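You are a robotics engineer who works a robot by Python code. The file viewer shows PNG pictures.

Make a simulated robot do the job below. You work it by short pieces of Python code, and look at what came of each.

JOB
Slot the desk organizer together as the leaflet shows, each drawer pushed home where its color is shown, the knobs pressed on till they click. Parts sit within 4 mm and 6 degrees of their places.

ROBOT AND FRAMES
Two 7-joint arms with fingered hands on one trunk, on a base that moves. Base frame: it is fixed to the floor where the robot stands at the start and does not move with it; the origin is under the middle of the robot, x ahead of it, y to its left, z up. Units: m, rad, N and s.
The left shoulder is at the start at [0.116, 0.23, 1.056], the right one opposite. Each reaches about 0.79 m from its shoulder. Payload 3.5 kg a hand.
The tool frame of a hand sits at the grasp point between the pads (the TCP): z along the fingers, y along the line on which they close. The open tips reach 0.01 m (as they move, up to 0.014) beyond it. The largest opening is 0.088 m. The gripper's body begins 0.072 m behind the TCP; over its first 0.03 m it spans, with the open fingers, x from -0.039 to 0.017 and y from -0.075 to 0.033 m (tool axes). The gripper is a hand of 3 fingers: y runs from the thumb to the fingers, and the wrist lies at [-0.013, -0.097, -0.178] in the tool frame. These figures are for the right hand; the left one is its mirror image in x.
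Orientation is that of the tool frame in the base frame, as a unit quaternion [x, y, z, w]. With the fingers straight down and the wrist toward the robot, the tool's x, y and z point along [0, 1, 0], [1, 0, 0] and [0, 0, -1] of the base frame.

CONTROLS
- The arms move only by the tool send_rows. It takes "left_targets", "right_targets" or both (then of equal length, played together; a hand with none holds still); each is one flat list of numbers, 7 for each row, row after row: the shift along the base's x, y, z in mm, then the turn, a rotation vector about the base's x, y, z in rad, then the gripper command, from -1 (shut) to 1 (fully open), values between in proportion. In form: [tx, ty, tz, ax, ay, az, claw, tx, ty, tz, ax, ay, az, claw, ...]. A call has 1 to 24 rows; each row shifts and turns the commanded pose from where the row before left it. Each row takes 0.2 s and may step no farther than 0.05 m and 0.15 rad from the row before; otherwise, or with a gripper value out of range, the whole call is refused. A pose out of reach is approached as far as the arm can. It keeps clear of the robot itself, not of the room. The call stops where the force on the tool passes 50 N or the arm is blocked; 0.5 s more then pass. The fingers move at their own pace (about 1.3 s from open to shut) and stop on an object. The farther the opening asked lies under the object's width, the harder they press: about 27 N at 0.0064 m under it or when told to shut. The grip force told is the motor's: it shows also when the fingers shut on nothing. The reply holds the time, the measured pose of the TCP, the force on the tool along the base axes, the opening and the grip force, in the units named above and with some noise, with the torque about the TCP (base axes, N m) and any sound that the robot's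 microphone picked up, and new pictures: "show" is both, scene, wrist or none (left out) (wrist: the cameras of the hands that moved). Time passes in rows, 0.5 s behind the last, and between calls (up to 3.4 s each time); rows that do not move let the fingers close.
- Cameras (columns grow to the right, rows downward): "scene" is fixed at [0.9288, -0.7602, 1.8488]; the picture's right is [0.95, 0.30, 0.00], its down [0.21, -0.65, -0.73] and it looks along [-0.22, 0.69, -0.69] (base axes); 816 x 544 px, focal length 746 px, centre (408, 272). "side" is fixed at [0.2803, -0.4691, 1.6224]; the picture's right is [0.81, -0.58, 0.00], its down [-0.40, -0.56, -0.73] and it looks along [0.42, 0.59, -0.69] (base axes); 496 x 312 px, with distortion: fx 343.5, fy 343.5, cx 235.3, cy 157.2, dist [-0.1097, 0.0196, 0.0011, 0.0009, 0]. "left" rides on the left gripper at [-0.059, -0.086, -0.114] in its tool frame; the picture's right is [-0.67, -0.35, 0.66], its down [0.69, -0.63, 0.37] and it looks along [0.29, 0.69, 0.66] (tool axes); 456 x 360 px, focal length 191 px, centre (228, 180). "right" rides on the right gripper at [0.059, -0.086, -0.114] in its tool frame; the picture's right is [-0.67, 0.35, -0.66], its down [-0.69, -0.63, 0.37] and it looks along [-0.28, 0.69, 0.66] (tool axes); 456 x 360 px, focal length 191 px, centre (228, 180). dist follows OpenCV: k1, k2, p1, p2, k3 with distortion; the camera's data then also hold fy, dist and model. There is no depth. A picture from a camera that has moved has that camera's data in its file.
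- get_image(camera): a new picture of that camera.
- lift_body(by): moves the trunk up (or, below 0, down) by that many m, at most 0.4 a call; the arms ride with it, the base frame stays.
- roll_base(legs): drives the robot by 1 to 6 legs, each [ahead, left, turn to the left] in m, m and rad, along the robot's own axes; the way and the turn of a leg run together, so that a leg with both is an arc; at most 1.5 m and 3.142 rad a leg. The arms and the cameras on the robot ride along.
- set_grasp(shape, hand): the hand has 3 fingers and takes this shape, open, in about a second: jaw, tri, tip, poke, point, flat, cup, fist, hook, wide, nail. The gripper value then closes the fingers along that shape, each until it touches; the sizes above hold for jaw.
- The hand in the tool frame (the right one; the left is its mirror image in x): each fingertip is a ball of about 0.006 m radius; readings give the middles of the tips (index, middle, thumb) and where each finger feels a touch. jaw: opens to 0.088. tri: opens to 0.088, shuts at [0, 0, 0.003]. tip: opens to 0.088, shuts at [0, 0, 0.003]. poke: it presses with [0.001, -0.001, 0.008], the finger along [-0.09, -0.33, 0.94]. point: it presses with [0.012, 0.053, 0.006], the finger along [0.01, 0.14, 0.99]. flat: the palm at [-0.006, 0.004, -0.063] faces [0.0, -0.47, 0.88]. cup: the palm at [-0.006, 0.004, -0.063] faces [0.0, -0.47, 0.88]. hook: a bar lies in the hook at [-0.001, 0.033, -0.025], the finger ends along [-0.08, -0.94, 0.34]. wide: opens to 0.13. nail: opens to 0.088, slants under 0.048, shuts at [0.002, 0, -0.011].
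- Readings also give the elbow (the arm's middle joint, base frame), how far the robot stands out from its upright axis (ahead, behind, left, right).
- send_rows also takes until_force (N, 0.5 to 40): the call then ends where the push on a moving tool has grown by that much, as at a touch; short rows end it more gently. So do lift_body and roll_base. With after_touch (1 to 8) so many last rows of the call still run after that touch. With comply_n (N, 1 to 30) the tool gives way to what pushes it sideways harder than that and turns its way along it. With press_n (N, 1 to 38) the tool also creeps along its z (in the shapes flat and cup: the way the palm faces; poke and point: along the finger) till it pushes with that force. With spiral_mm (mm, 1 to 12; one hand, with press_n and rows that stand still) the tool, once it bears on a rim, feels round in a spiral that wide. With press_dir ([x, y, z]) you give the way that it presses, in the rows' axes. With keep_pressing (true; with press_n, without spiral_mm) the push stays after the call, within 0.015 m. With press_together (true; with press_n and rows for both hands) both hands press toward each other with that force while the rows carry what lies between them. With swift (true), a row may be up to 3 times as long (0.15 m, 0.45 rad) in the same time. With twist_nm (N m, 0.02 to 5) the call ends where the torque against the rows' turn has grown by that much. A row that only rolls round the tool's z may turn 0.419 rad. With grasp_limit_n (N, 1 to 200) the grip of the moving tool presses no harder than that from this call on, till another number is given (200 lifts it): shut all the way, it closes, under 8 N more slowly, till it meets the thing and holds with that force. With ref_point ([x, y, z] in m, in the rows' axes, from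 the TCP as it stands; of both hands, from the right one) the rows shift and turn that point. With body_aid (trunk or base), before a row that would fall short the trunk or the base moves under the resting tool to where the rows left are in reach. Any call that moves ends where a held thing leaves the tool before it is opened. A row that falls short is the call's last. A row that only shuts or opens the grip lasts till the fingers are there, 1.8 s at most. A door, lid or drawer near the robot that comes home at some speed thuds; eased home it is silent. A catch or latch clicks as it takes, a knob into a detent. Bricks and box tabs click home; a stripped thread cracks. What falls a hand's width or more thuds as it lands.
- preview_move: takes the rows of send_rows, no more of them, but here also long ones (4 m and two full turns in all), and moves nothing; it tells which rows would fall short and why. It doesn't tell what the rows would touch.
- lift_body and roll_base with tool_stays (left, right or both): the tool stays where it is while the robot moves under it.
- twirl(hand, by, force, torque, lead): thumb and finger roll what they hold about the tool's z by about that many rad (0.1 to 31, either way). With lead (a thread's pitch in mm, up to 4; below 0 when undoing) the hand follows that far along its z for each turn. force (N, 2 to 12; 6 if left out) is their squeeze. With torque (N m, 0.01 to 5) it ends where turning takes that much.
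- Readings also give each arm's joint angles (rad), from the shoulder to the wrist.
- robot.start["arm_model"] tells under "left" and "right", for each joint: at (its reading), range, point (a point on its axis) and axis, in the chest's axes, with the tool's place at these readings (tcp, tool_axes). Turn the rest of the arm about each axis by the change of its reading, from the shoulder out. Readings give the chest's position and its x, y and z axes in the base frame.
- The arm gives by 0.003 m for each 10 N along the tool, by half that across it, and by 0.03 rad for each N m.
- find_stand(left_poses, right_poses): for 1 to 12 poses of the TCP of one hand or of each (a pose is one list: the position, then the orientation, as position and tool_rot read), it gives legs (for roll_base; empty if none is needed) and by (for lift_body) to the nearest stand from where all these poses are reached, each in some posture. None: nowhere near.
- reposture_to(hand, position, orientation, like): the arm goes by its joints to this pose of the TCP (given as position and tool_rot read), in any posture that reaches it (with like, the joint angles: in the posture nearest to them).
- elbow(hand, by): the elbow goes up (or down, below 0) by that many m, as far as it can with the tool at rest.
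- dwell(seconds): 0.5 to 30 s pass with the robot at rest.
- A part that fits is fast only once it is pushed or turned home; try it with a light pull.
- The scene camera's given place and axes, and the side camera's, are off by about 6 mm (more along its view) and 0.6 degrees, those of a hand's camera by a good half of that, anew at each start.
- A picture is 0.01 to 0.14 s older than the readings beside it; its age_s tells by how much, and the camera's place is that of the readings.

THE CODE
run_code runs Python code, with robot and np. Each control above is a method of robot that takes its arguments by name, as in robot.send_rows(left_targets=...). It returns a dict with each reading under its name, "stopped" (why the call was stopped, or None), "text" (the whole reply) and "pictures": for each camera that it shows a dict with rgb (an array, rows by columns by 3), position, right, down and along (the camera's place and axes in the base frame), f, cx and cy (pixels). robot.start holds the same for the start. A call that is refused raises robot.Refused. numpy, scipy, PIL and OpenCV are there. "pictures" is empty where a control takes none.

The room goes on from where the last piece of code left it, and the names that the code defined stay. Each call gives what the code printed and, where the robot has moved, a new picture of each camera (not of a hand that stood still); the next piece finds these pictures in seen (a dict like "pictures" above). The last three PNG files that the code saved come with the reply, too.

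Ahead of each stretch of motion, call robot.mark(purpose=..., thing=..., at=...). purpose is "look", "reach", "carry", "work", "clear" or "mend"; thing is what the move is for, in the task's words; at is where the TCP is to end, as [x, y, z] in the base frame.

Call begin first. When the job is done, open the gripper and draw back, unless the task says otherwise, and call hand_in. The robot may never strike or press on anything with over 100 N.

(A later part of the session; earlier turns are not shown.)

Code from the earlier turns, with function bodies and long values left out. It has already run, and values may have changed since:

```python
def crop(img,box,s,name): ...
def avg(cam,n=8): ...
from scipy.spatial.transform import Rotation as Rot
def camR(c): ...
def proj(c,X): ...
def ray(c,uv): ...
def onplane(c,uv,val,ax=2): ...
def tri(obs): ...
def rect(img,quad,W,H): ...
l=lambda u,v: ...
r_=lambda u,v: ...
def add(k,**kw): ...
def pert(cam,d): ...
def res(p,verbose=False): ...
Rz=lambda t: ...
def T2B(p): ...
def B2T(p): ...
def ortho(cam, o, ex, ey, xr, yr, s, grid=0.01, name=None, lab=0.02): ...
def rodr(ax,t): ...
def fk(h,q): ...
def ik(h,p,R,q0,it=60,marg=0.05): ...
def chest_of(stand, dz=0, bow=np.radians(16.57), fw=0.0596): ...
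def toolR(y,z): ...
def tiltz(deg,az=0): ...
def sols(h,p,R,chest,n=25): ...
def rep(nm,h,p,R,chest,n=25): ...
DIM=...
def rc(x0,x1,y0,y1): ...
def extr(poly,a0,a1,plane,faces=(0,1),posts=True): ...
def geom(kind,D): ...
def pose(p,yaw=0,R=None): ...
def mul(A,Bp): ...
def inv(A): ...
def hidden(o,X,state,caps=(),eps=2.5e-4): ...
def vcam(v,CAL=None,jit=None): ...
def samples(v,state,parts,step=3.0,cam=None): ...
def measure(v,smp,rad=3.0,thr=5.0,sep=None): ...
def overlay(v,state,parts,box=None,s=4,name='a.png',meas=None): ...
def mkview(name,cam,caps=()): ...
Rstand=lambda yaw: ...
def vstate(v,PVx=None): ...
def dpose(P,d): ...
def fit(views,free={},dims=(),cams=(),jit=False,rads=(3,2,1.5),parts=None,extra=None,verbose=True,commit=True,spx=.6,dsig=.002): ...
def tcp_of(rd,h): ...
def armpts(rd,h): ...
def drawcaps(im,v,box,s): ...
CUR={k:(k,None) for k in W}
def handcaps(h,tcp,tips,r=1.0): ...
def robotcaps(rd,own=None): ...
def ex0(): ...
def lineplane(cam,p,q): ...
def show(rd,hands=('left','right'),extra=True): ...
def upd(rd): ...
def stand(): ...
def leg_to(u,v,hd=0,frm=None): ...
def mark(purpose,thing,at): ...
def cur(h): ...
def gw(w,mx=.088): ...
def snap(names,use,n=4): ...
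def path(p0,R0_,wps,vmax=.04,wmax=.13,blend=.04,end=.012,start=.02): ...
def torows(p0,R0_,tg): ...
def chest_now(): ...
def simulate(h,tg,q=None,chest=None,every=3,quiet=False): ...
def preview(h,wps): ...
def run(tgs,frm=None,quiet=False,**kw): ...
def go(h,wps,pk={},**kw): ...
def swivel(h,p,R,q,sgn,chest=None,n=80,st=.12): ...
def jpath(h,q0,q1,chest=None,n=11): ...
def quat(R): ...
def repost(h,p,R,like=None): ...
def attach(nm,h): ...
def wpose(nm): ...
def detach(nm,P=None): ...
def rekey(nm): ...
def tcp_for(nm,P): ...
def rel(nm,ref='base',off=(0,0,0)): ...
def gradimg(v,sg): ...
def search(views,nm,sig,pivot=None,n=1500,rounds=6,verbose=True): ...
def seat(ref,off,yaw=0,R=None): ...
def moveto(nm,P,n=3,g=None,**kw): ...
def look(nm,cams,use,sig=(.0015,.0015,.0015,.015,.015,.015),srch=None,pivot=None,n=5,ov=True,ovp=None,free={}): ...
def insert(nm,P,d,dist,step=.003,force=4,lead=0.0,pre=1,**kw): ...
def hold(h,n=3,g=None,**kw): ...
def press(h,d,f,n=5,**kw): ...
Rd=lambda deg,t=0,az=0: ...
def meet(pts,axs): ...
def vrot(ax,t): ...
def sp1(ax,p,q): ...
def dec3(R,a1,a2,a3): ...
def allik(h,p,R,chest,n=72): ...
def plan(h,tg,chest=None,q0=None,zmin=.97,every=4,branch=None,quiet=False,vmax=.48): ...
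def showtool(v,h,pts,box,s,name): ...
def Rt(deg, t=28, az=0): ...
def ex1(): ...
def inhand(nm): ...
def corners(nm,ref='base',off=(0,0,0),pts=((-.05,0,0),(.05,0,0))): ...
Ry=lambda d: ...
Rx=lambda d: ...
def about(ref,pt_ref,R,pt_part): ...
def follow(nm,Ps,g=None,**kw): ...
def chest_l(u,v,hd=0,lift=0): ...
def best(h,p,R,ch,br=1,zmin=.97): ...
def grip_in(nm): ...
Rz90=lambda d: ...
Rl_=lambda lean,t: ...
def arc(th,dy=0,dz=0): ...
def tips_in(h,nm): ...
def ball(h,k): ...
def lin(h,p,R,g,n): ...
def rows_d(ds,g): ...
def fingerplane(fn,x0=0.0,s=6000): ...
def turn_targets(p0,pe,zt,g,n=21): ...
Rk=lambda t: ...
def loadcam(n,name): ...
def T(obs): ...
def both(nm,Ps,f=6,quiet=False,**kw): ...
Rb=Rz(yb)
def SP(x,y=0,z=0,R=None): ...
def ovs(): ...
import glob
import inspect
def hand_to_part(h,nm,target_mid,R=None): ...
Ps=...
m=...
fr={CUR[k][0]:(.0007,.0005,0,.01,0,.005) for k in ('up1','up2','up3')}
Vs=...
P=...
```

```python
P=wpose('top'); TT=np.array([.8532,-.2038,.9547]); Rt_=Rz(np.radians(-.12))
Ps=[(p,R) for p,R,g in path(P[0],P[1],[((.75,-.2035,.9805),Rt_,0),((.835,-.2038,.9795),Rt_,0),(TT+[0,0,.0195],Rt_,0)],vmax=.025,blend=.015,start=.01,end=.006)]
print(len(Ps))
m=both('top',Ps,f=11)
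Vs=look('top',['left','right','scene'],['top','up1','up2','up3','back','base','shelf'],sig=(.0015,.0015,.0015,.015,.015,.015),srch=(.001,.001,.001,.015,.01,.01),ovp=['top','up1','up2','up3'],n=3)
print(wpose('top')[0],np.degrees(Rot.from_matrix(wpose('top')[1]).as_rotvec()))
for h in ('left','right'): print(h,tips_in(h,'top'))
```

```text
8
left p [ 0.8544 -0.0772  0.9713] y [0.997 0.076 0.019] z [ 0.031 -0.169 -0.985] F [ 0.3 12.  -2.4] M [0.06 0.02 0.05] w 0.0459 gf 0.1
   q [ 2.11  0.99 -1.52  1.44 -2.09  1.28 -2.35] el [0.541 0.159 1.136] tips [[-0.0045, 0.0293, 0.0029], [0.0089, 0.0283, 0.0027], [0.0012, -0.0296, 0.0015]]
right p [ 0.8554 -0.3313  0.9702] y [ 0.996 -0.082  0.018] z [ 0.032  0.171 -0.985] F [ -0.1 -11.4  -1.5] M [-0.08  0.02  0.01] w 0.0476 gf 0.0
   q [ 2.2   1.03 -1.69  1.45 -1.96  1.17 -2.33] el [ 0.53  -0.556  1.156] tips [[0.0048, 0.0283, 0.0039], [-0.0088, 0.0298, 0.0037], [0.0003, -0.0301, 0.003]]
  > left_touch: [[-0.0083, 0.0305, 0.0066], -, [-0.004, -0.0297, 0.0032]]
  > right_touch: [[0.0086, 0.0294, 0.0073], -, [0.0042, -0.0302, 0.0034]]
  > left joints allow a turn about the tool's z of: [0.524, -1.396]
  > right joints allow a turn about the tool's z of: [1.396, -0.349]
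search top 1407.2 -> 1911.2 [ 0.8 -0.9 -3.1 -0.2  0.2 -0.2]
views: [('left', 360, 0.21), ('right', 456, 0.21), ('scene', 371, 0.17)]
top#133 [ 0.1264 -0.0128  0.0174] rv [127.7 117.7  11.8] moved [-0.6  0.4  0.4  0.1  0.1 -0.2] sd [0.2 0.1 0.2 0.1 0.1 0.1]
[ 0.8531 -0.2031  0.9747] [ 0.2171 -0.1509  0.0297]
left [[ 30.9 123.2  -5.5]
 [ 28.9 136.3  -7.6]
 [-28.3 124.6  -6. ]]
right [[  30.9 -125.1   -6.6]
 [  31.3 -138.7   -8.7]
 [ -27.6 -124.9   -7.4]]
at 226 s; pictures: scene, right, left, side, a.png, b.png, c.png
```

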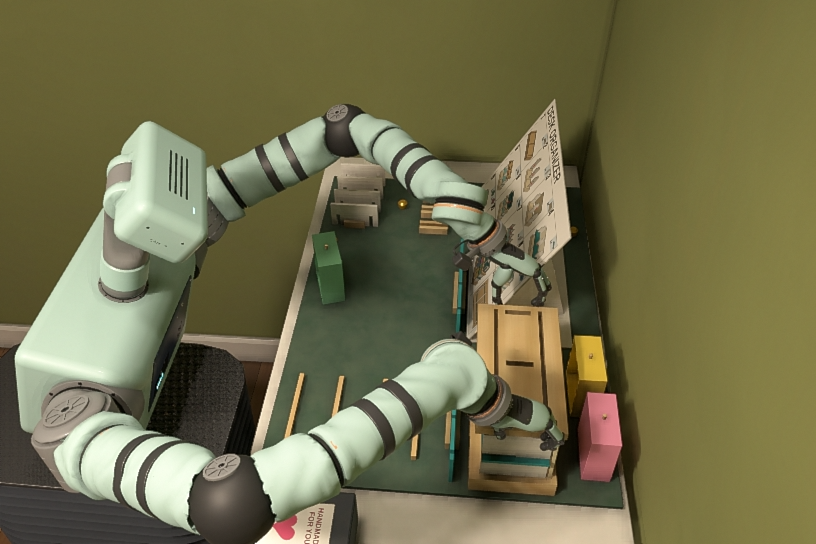

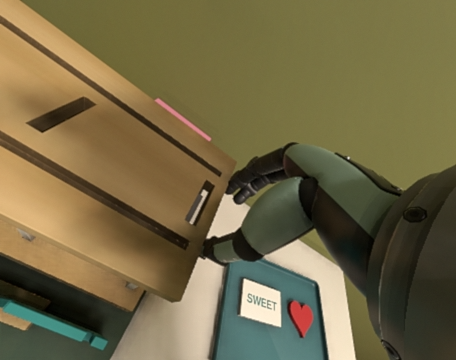

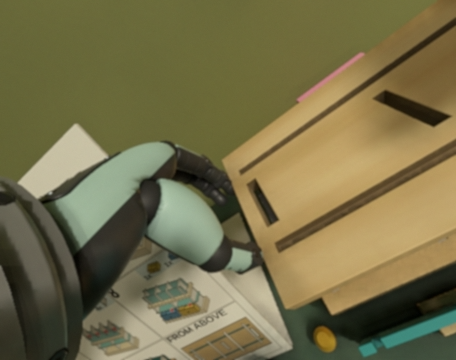

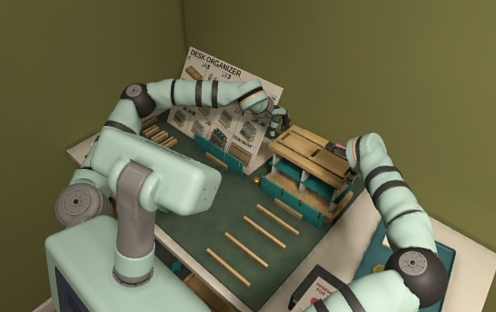

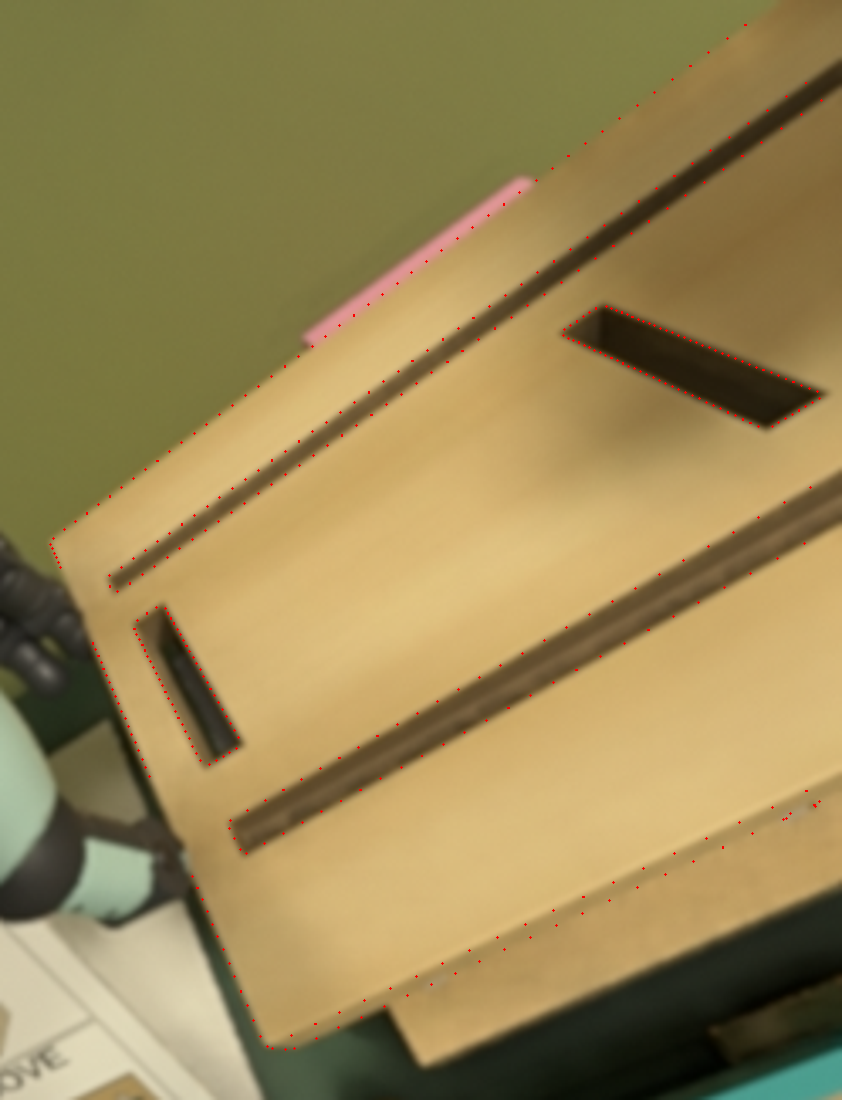

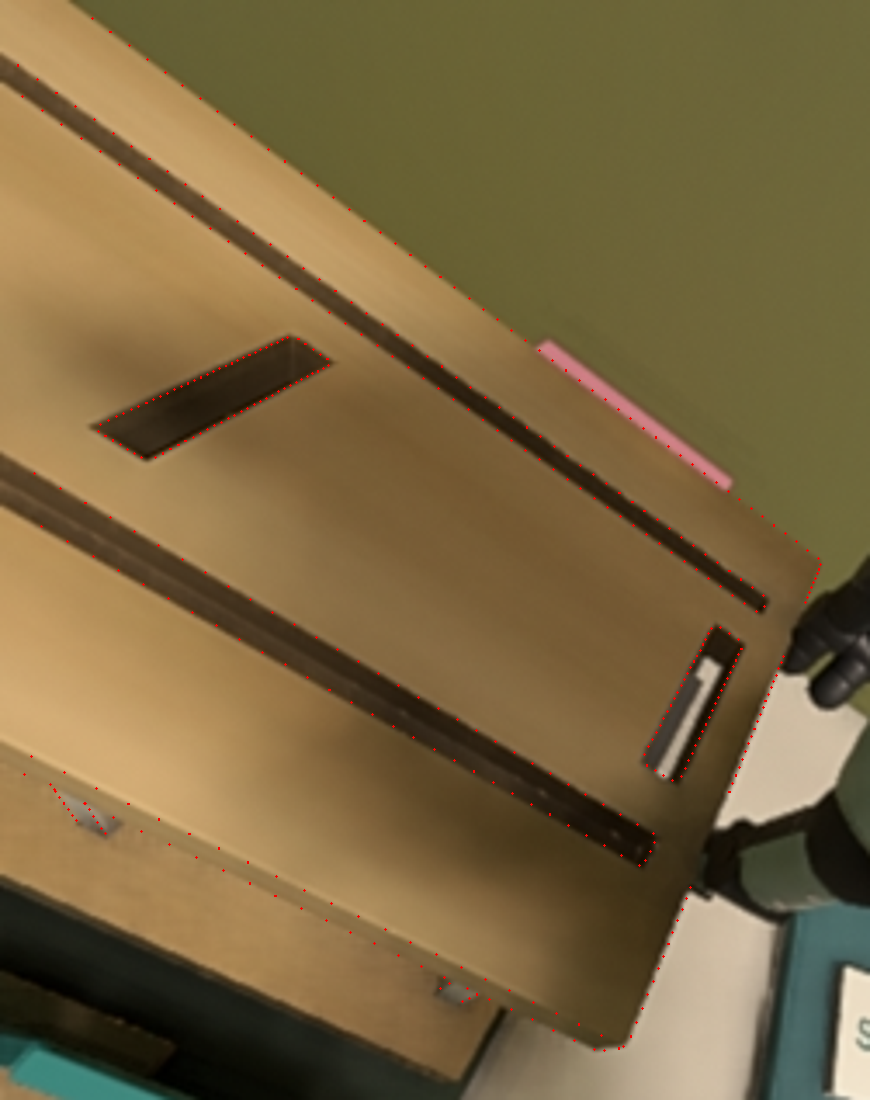

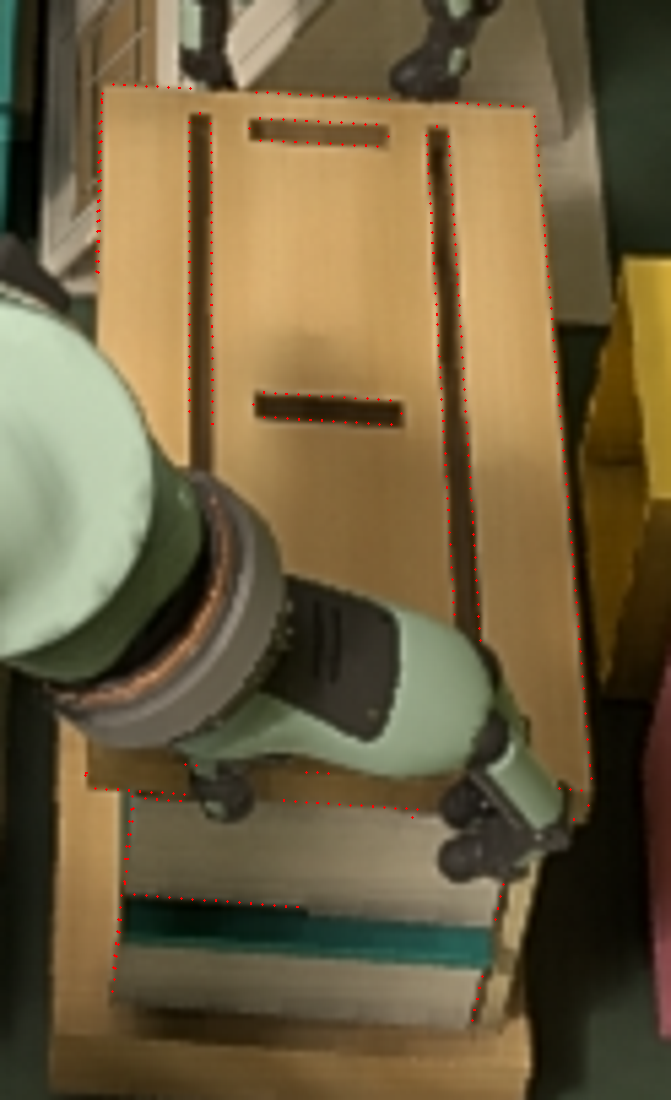

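```python
Ps=[(np.array([.8532,-.2038,z]),Rt_) for z in (.9725,.9705,.969,.9675,.966,.9645)]
m=both('top',Ps,f=11)
Vs=look('top',['left','right','scene'],['top','up1','up2','up3','back','base','shelf'],sig=(.0015,.0015,.0015,.015,.015,.015),srch=(.001,.001,.0015,.015,.01,.01),ovp=['top','up1','up2','up3'],n=3)
print(wpose('top')[0],np.degrees(Rot.from_matrix(wpose('top')[1]).as_rotvec()))
for h in ('left','right'): print(h,tips_in(h,'top'))
```

```text
left p [ 0.8559 -0.0773  0.9594] y [0.997 0.073 0.018] z [ 0.031 -0.174 -0.984] F [ 0.8 10.6 -1.5] M [0.06 0.07 0.01] w 0.0459 gf 0.1
   q [ 2.09  0.99 -1.52  1.45 -2.09  1.25 -2.34] el [0.541 0.161 1.128] tips [[-0.0045, 0.0293, 0.0029], [0.0089, 0.0283, 0.0027], [-0.0011, -0.0297, 0.0019]]
right p [ 0.8546 -0.3323  0.9611] y [ 0.996 -0.088  0.016] z [ 0.03   0.167 -0.986] F [  0.1 -10.4   0.3] M [-0.03 -0.05  0.03] w 0.0454 gf 0.1
   q [ 2.19  1.04 -1.7   1.47 -1.98  1.15 -2.31] el [ 0.534 -0.559  1.154] tips [[0.0048, 0.0283, 0.0039], [-0.0088, 0.0298, 0.0037], [-0.0002, -0.0301, 0.0017]]
  > left_touch: [[-0.0092, 0.0296, 0.0067], -, [-0.0051, -0.0292, 0.0026]]
  > right_touch: [[0.0089, 0.0293, 0.0053], -, [0.0043, -0.0302, 0.0035]]
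  > left joints allow a turn about the tool's z of: [0.524, -1.396]
  > right joints allow a turn about the tool's z of: [1.396, -0.524]
search top 1590.7 -> 1717.2 [-0.8  0.6  0.3  0.3 -0.1 -0.1]
views: [('left', 363, 0.2), ('right', 378, 0.14), ('scene', 368, 0.17)]
top#134 [ 0.1259 -0.0123  0.0176] rv [127.8 117.8  12.2] moved [ 0.3 -0.1 -0.1 -0.   0.   0.2] sd [0.2 0.1 0.2 0.1 0.1 0.1]
[ 0.8535 -0.2047  0.9648] [-0.1024  0.3006 -0.2935]
left [[ 31.4 124.8  -6.6]
 [ 29.4 137.9  -8.7]
 [-27.7 123.7  -7.5]]
right [[  30.5 -124.6   -6.4]
 [  31.  -138.1   -8.5]
 [ -28.1 -125.1   -6.3]]
at 227 s; pictures: scene, right, left, side, a.png, b.png, c.png
```

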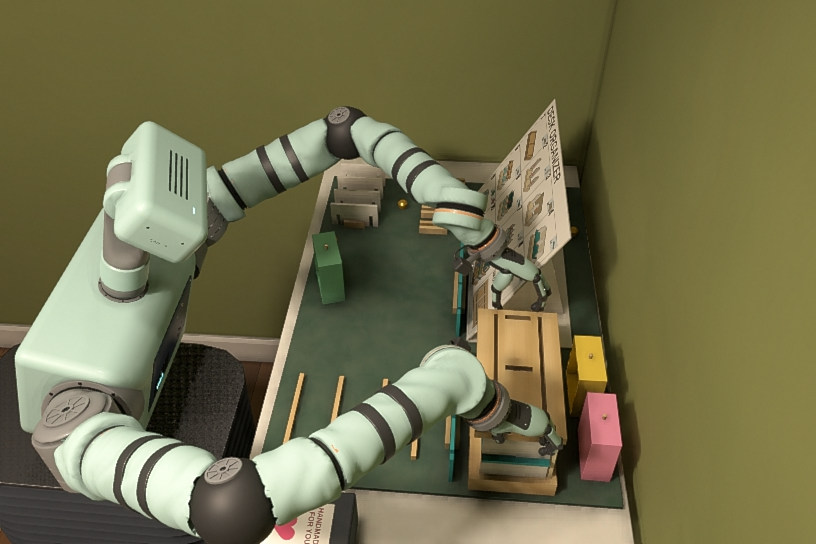

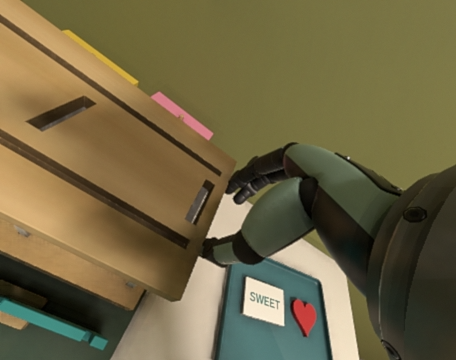

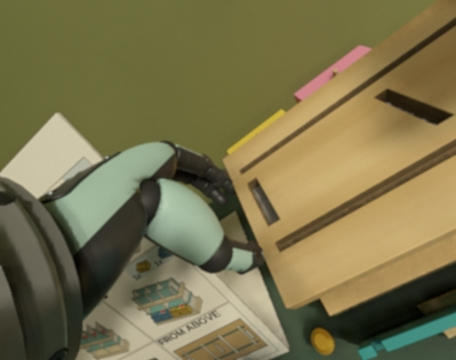

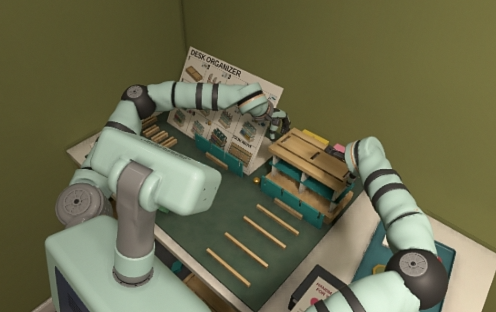

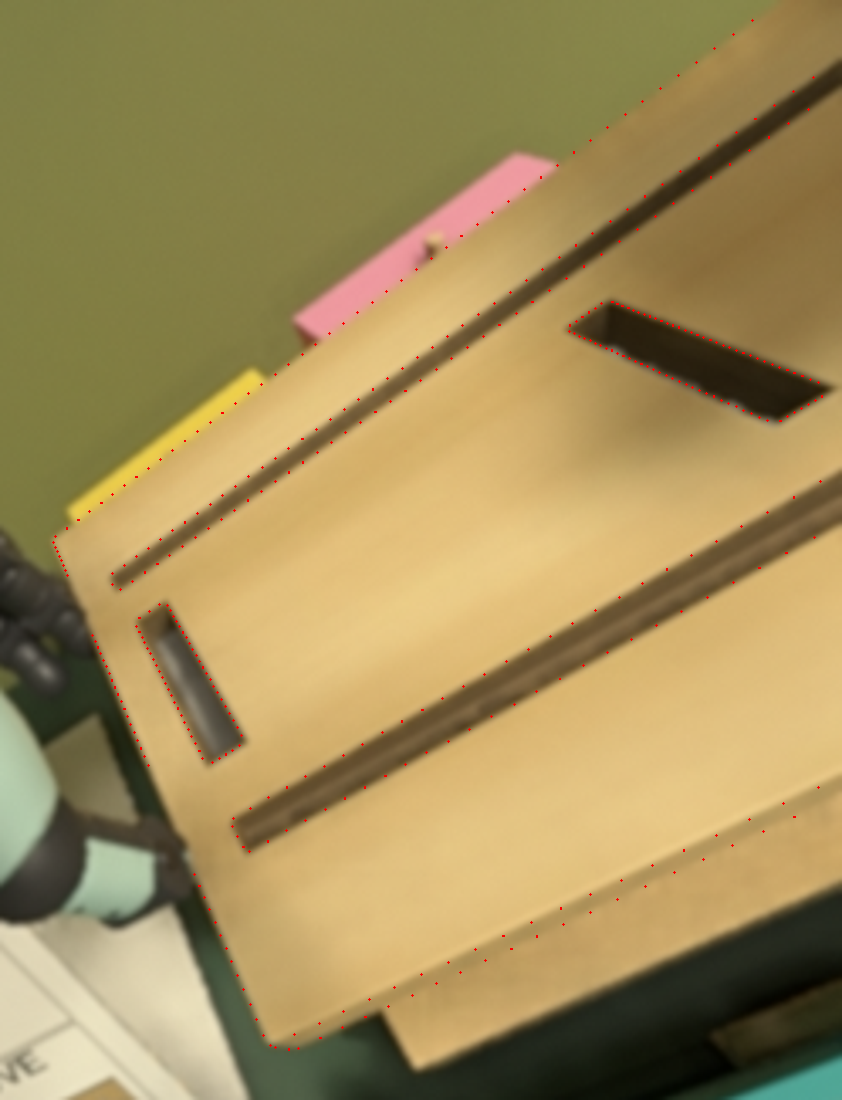

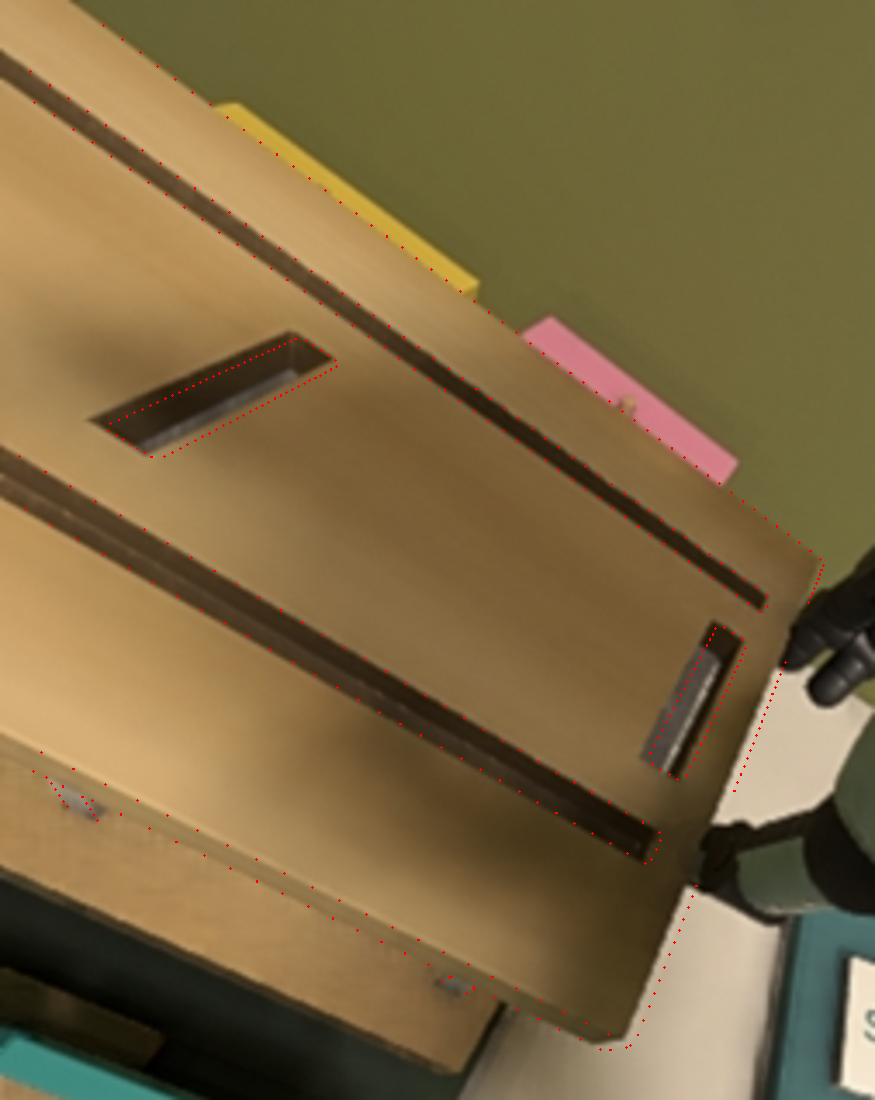

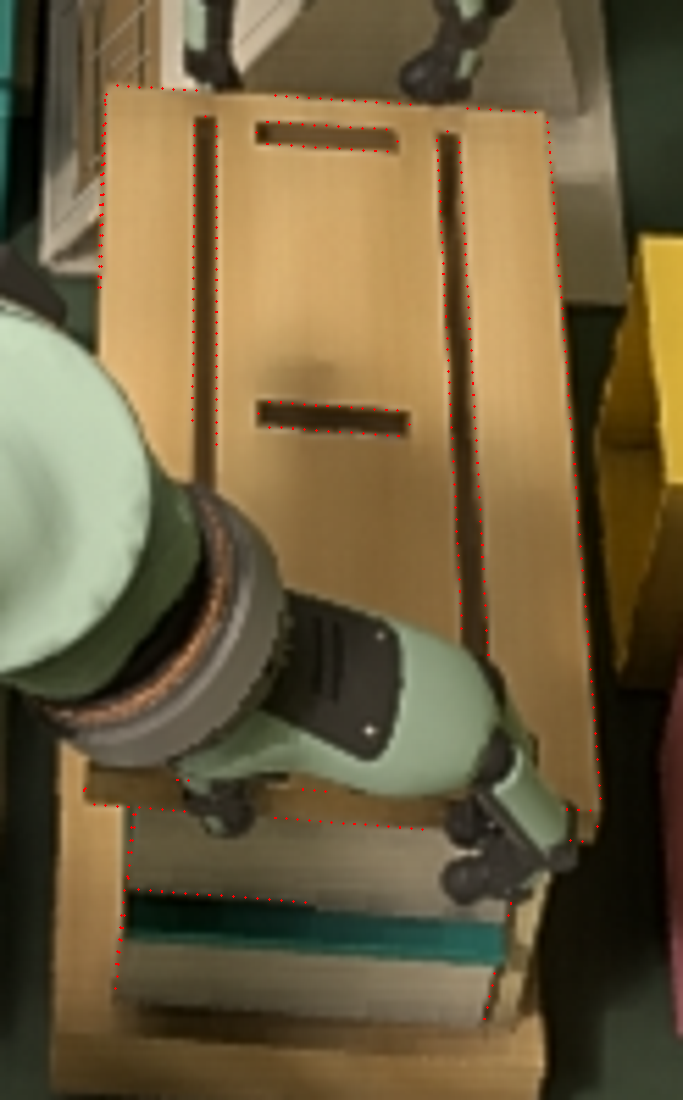

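```python
for v in Vs: v['jit']=None
search(Vs,'top',(.002,.002,.002,.02,.015,.02),n=2500)
fit(Vs,{CUR['top'][0]:(.002,.002,.002,.02,.02,.02)},rads=(3,2,1.5),jit=True)
print(wpose('top')[0],np.degrees(Rot.from_matrix(wpose('top')[1]).as_rotvec()))
print([None if v.get('jit') is None else (v['jit']*1e3).round(1) for v in Vs])
overlay(Vs[0],vstate(Vs[0]),['up1','up2','up3','top'],box=(200,60,456,320),s=4,name='a.png')
overlay(Vs[1],vstate(Vs[1]),['up1','up2','up3','top'],box=(0,60,256,320),s=4,name='b.png')
overlay(Vs[2],vstate(Vs[2]),['up1','up2','up3','top'],name='c.png')
```

```text
search top 1694.9 -> 1722.3 [-0.2  0.2  0.2  0.  -0.  -0.2]
views: [('left', 362, 0.21), ('right', 450, 0.16), ('scene', 369, 0.17)]
top#134 [ 0.1264 -0.0123  0.018 ] rv [127.8 117.8  12.2] moved [ 0.7 -0.2  0.3 -0.   0.1  0.2] sd [0.2 0.1 0.2 0.1 0.1 0.1]
[ 0.8535 -0.2041  0.9644] [-0.0776  0.2811 -0.2814]
[array([-0.8,  0.4, -0.1,  0.5,  1.7,  0.9]), array([ 0.6,  1. ,  0.5,  2. , -1.9,  1. ]), None]
at 227 s; pictures: a.png, b.png, c.png
```

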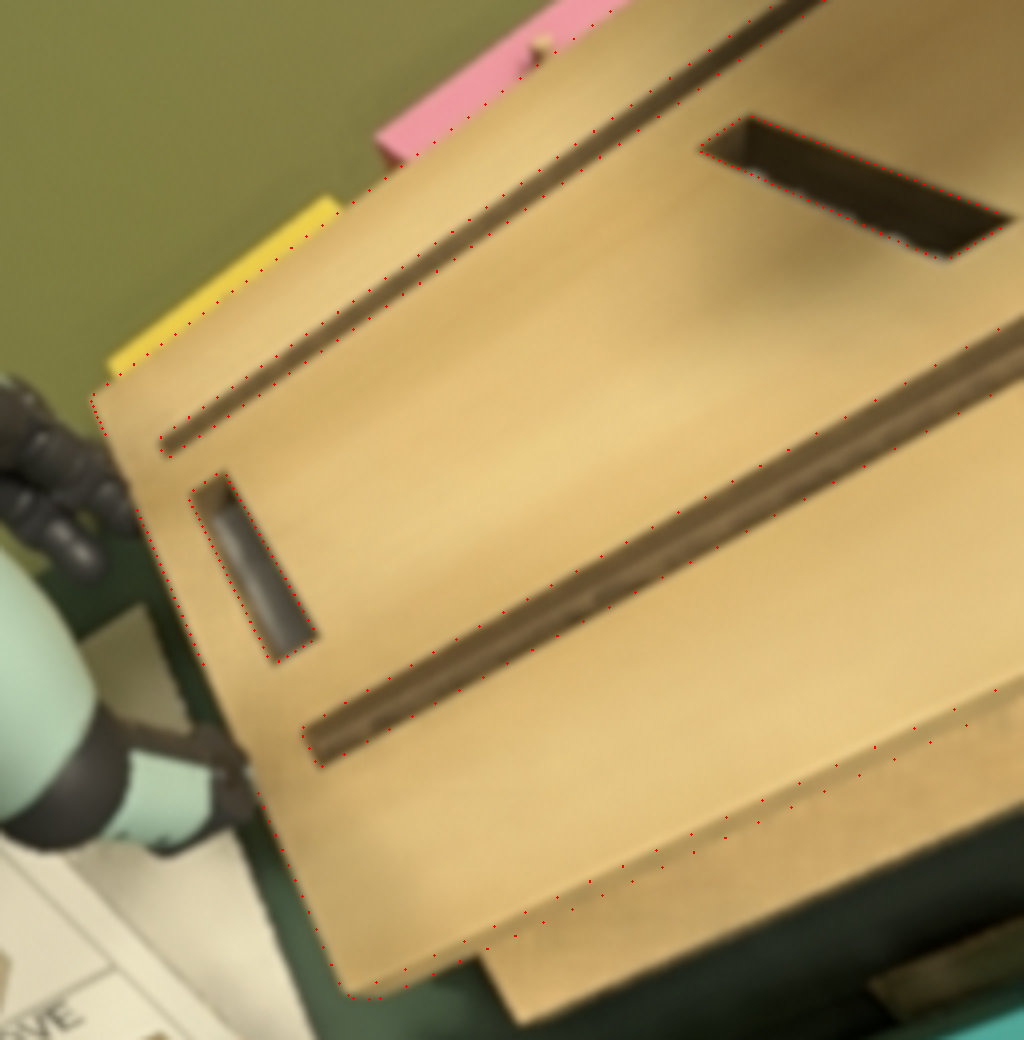

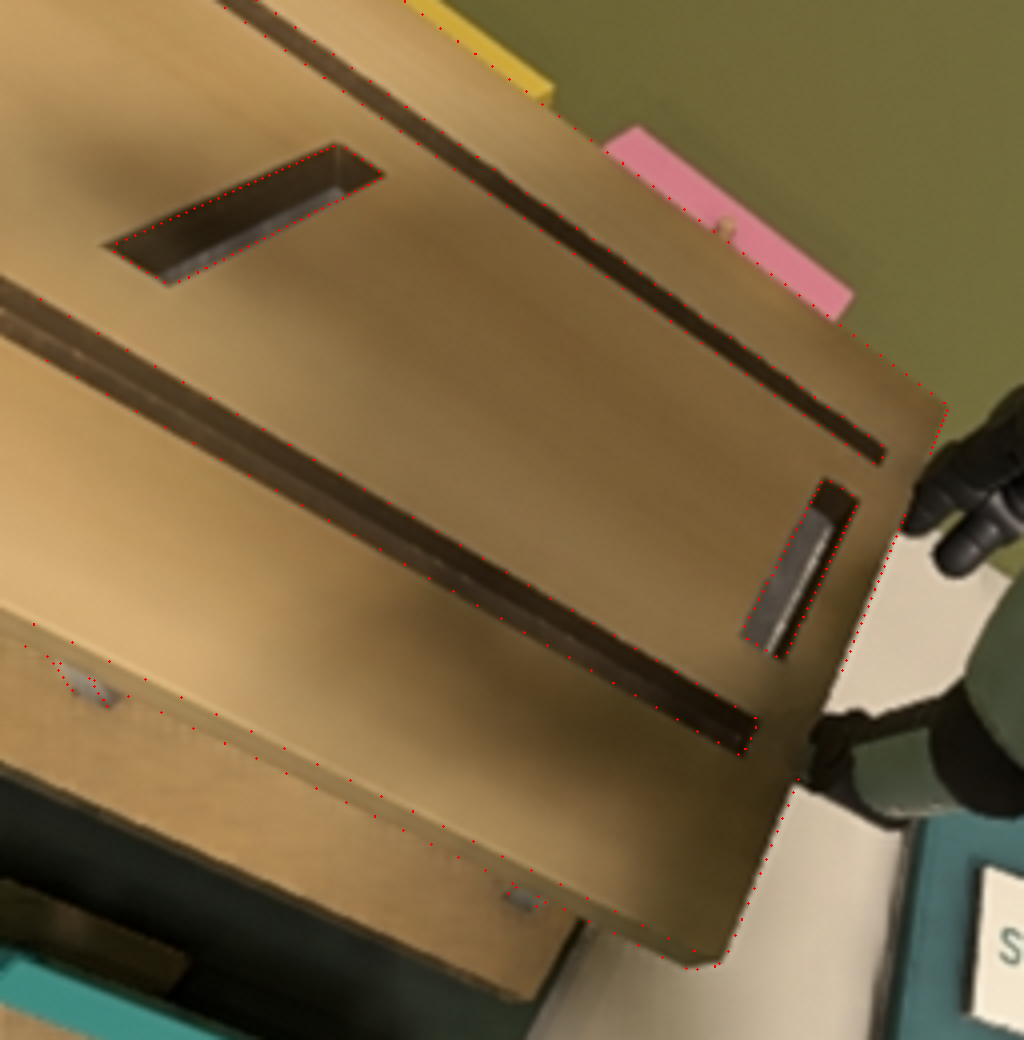

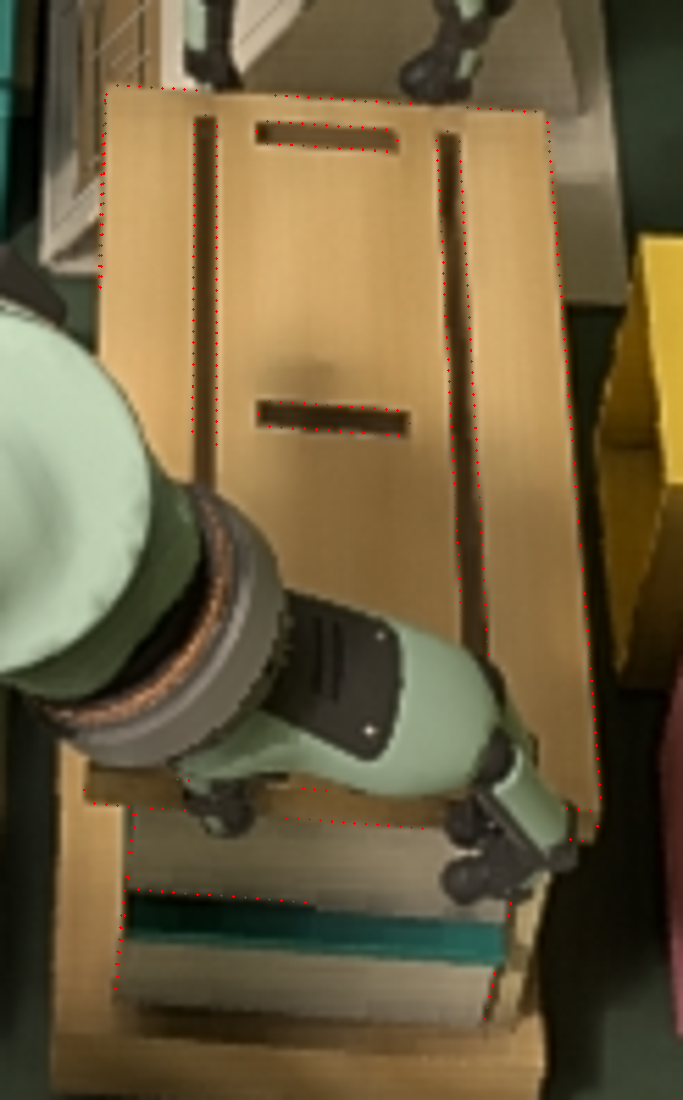

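```python
Ps=[(np.array([.8532,-.2037,z]),Rt_) for z in (.962,.9595,.957,.955,.9535,.952)]
m=both('top',Ps,f=11)
Vs=look('top',['left','right','scene'],['top','up1','up2','up3','back','base','shelf'],sig=(.0015,.0015,.0015,.015,.015,.015),srch=(.001,.001,.0015,.015,.01,.01),ovp=['top','up1','up2','up3'],n=3)
print(wpose('top')[0],np.degrees(Rot.from_matrix(wpose('top')[1]).as_rotvec()))
for h in ('left','right'): print(h,tips_in(h,'top'))
```

```text
left p [ 0.8541 -0.0775  0.9502] y [0.997 0.071 0.022] z [ 0.035 -0.176 -0.984] F [-0.2 10.3  2.9] M [ 0.02 -0.02  0.02] w 0.0449 gf 0.1
   q [ 2.06  0.99 -1.52  1.46 -2.11  1.23 -2.31] el [0.546 0.165 1.125] tips [[-0.0045, 0.0293, 0.0029], [0.0089, 0.0283, 0.0027], [-0.0004, -0.0284, 0.0017]]
right p [ 0.8529 -0.3321  0.9499] y [ 0.996 -0.089  0.025] z [ 0.04   0.174 -0.984] F [  0.3 -10.5   2.8] M [-0.01  0.01  0.06] w 0.0447 gf 0.0
   q [ 2.16  1.04 -1.7   1.49 -2.    1.12 -2.26] el [ 0.535 -0.562  1.145] tips [[0.0056, 0.0292, 0.0027], [-0.0088, 0.0298, 0.0037], [-0.0002, -0.0301, 0.0017]]
  > left_touch: [[-0.0092, 0.0301, 0.0059], -, [-0.004, -0.0304, 0.0029]]
  > right_touch: [[0.0089, 0.0299, 0.0053], -, [0.0044, -0.0302, 0.0027]]
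  > left joints allow a turn about the tool's z of: [0.524, -1.396]
  > right joints allow a turn about the tool's z of: [1.571, -0.524]
search top 1410.4 -> 1701.2 [ 1.2  0.5 -0.2 -0.3 -0.7 -0.4]
views: [('left', 284, 0.22), ('right', 373, 0.19), ('scene', 335, 0.17)]
top#135 [ 0.1272 -0.0113  0.0175] rv [127.6 117.4  12.3] moved [-0.4  0.5 -0.4  0.1  0.4  0.3] sd [0.2 0.1 0.3 0.1 0.1 0.1]
[ 0.8529 -0.2033  0.9549] [-0.0279 -0.4616 -0.262 ]
left [[ 30.2 123.   -6.2]
 [ 28.2 136.2  -8.4]
 [-27.7 122.9  -6.6]]
right [[  30.2 -125.3   -6.2]
 [  29.7 -139.3   -9.7]
 [ -29.4 -126.2   -7.2]]
at 229 s; pictures: scene, right, left, side, a.png, b.png, c.png
```

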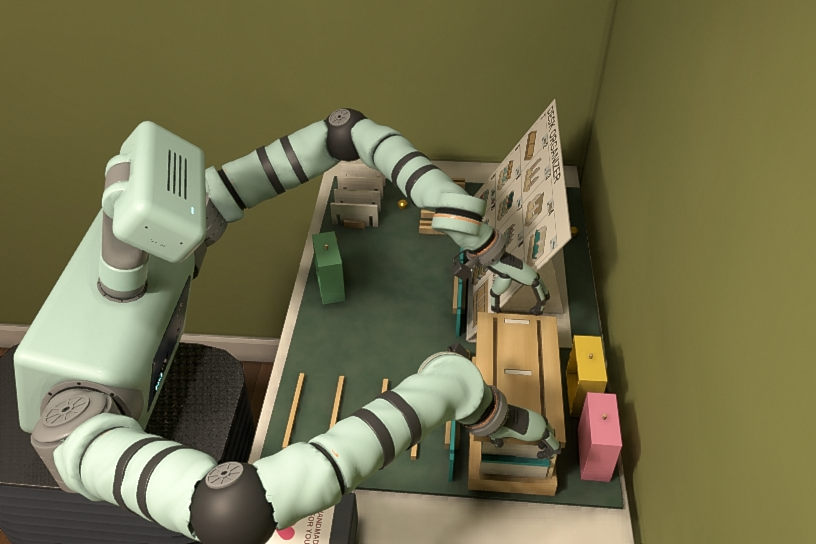

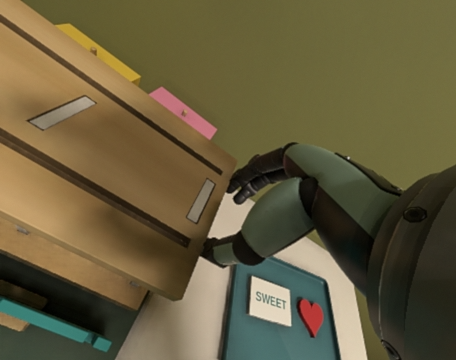

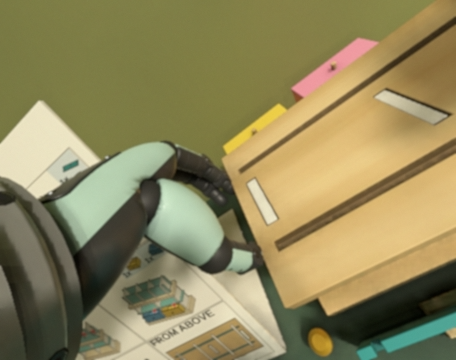

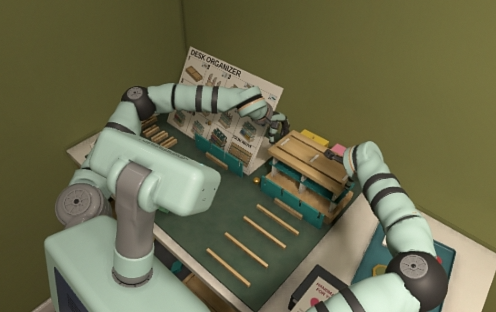

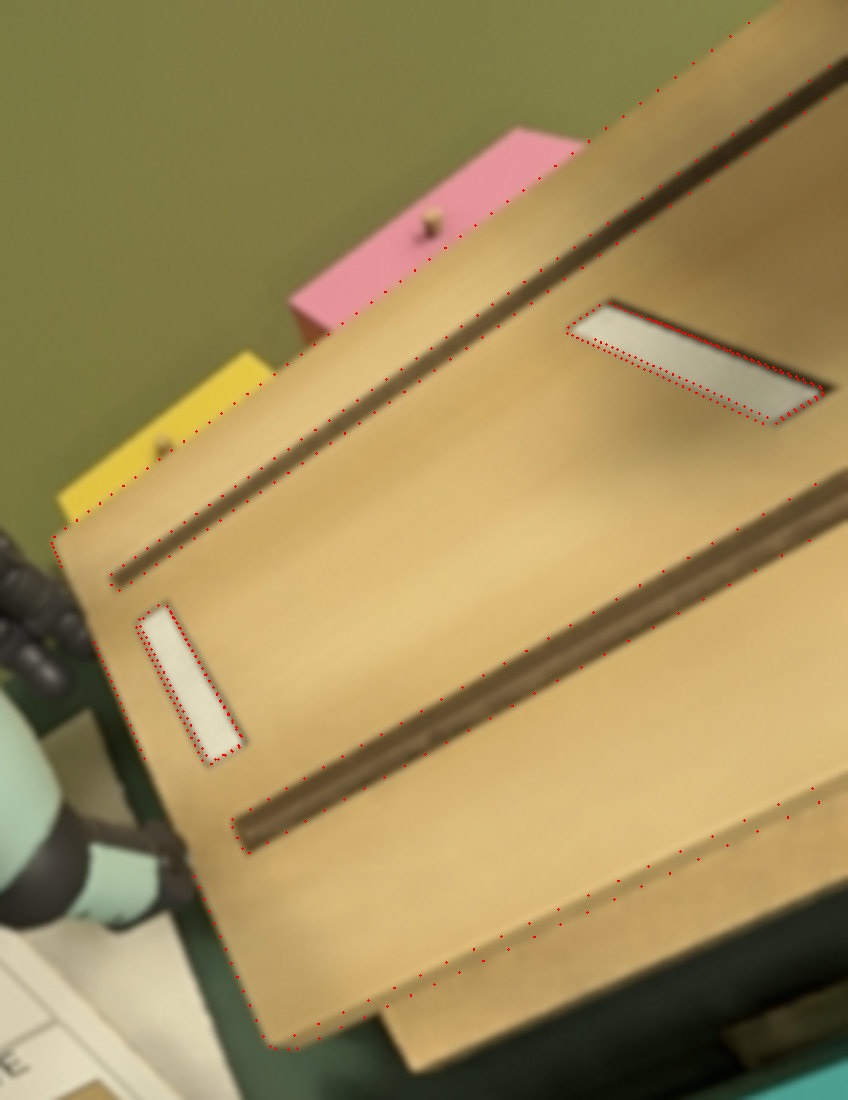

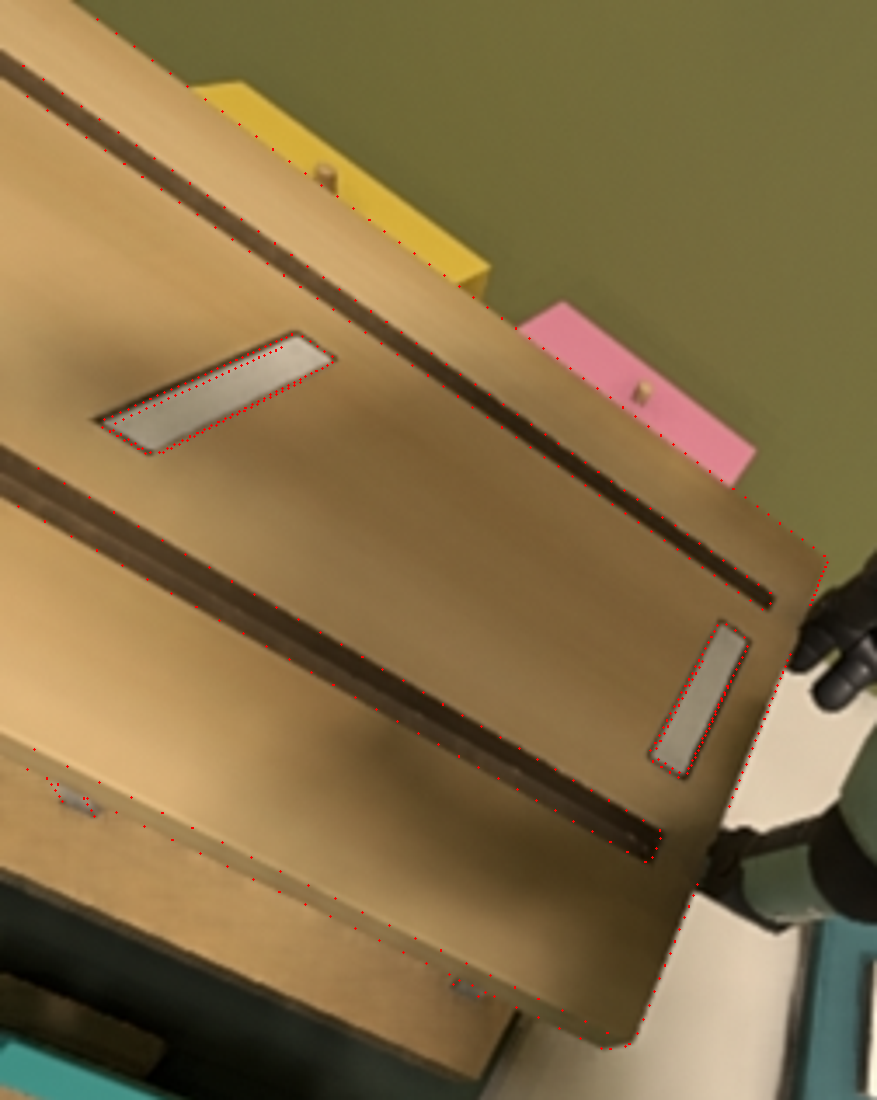

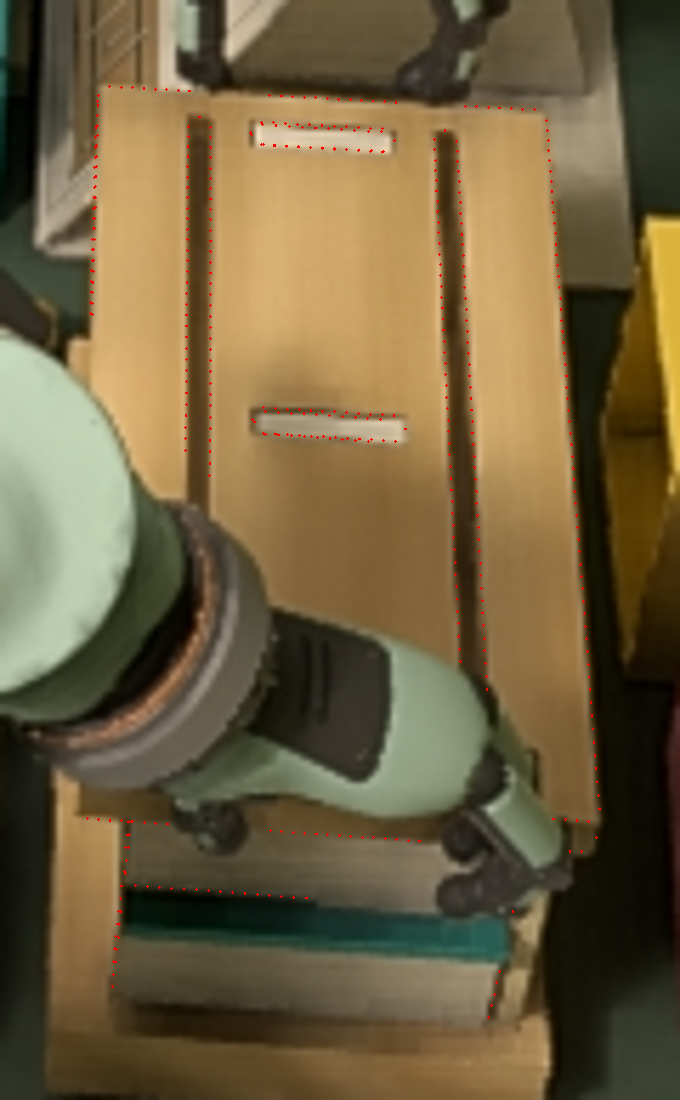

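```python
detach('top',pose((.8531,-.2036,.9547),-0.15))
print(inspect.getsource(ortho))
vs=snap(['scene'],[],6)[0]; cam=vcam(vs)
p,R=cur('left')
ortho(cam,T2B(p+R@[-.002,0,0]),T2B(R[:,1]),T2B(-R[:,2]),(-.11,.09),(-.02,.16),5000,name='a.png')
p,R=cur('right')
ortho(cam,T2B(p+R@[-.008,0,0]),T2B(R[:,1]),T2B(-R[:,2]),(-.11,.09),(-.02,.16),5000,name='b.png')
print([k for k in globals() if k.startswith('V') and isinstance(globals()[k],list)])
print(sorted(glob.glob('*.npz'))+sorted(glob.glob('*.pkl'))+sorted(glob.glob('*.png')))
```

```text
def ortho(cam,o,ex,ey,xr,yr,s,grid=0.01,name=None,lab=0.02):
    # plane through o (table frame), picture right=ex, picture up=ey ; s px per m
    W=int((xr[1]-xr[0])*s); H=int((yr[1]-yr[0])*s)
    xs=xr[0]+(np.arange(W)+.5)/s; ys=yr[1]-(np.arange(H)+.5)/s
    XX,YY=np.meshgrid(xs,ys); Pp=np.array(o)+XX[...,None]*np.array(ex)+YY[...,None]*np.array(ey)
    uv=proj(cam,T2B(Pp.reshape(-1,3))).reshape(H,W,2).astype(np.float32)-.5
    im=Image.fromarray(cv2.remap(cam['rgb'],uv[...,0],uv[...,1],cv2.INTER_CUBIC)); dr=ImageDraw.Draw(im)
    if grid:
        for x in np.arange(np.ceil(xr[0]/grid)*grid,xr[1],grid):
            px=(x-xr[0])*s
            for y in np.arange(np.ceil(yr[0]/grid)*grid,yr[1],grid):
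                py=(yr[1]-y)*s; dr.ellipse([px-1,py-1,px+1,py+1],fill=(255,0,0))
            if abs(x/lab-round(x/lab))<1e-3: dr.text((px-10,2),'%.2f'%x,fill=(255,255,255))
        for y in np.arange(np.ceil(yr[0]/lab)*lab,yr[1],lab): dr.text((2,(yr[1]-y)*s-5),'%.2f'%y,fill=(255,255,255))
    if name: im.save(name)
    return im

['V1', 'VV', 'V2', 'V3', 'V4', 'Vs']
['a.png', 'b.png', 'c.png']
at 229 s; pictures: a.png, b.png
```

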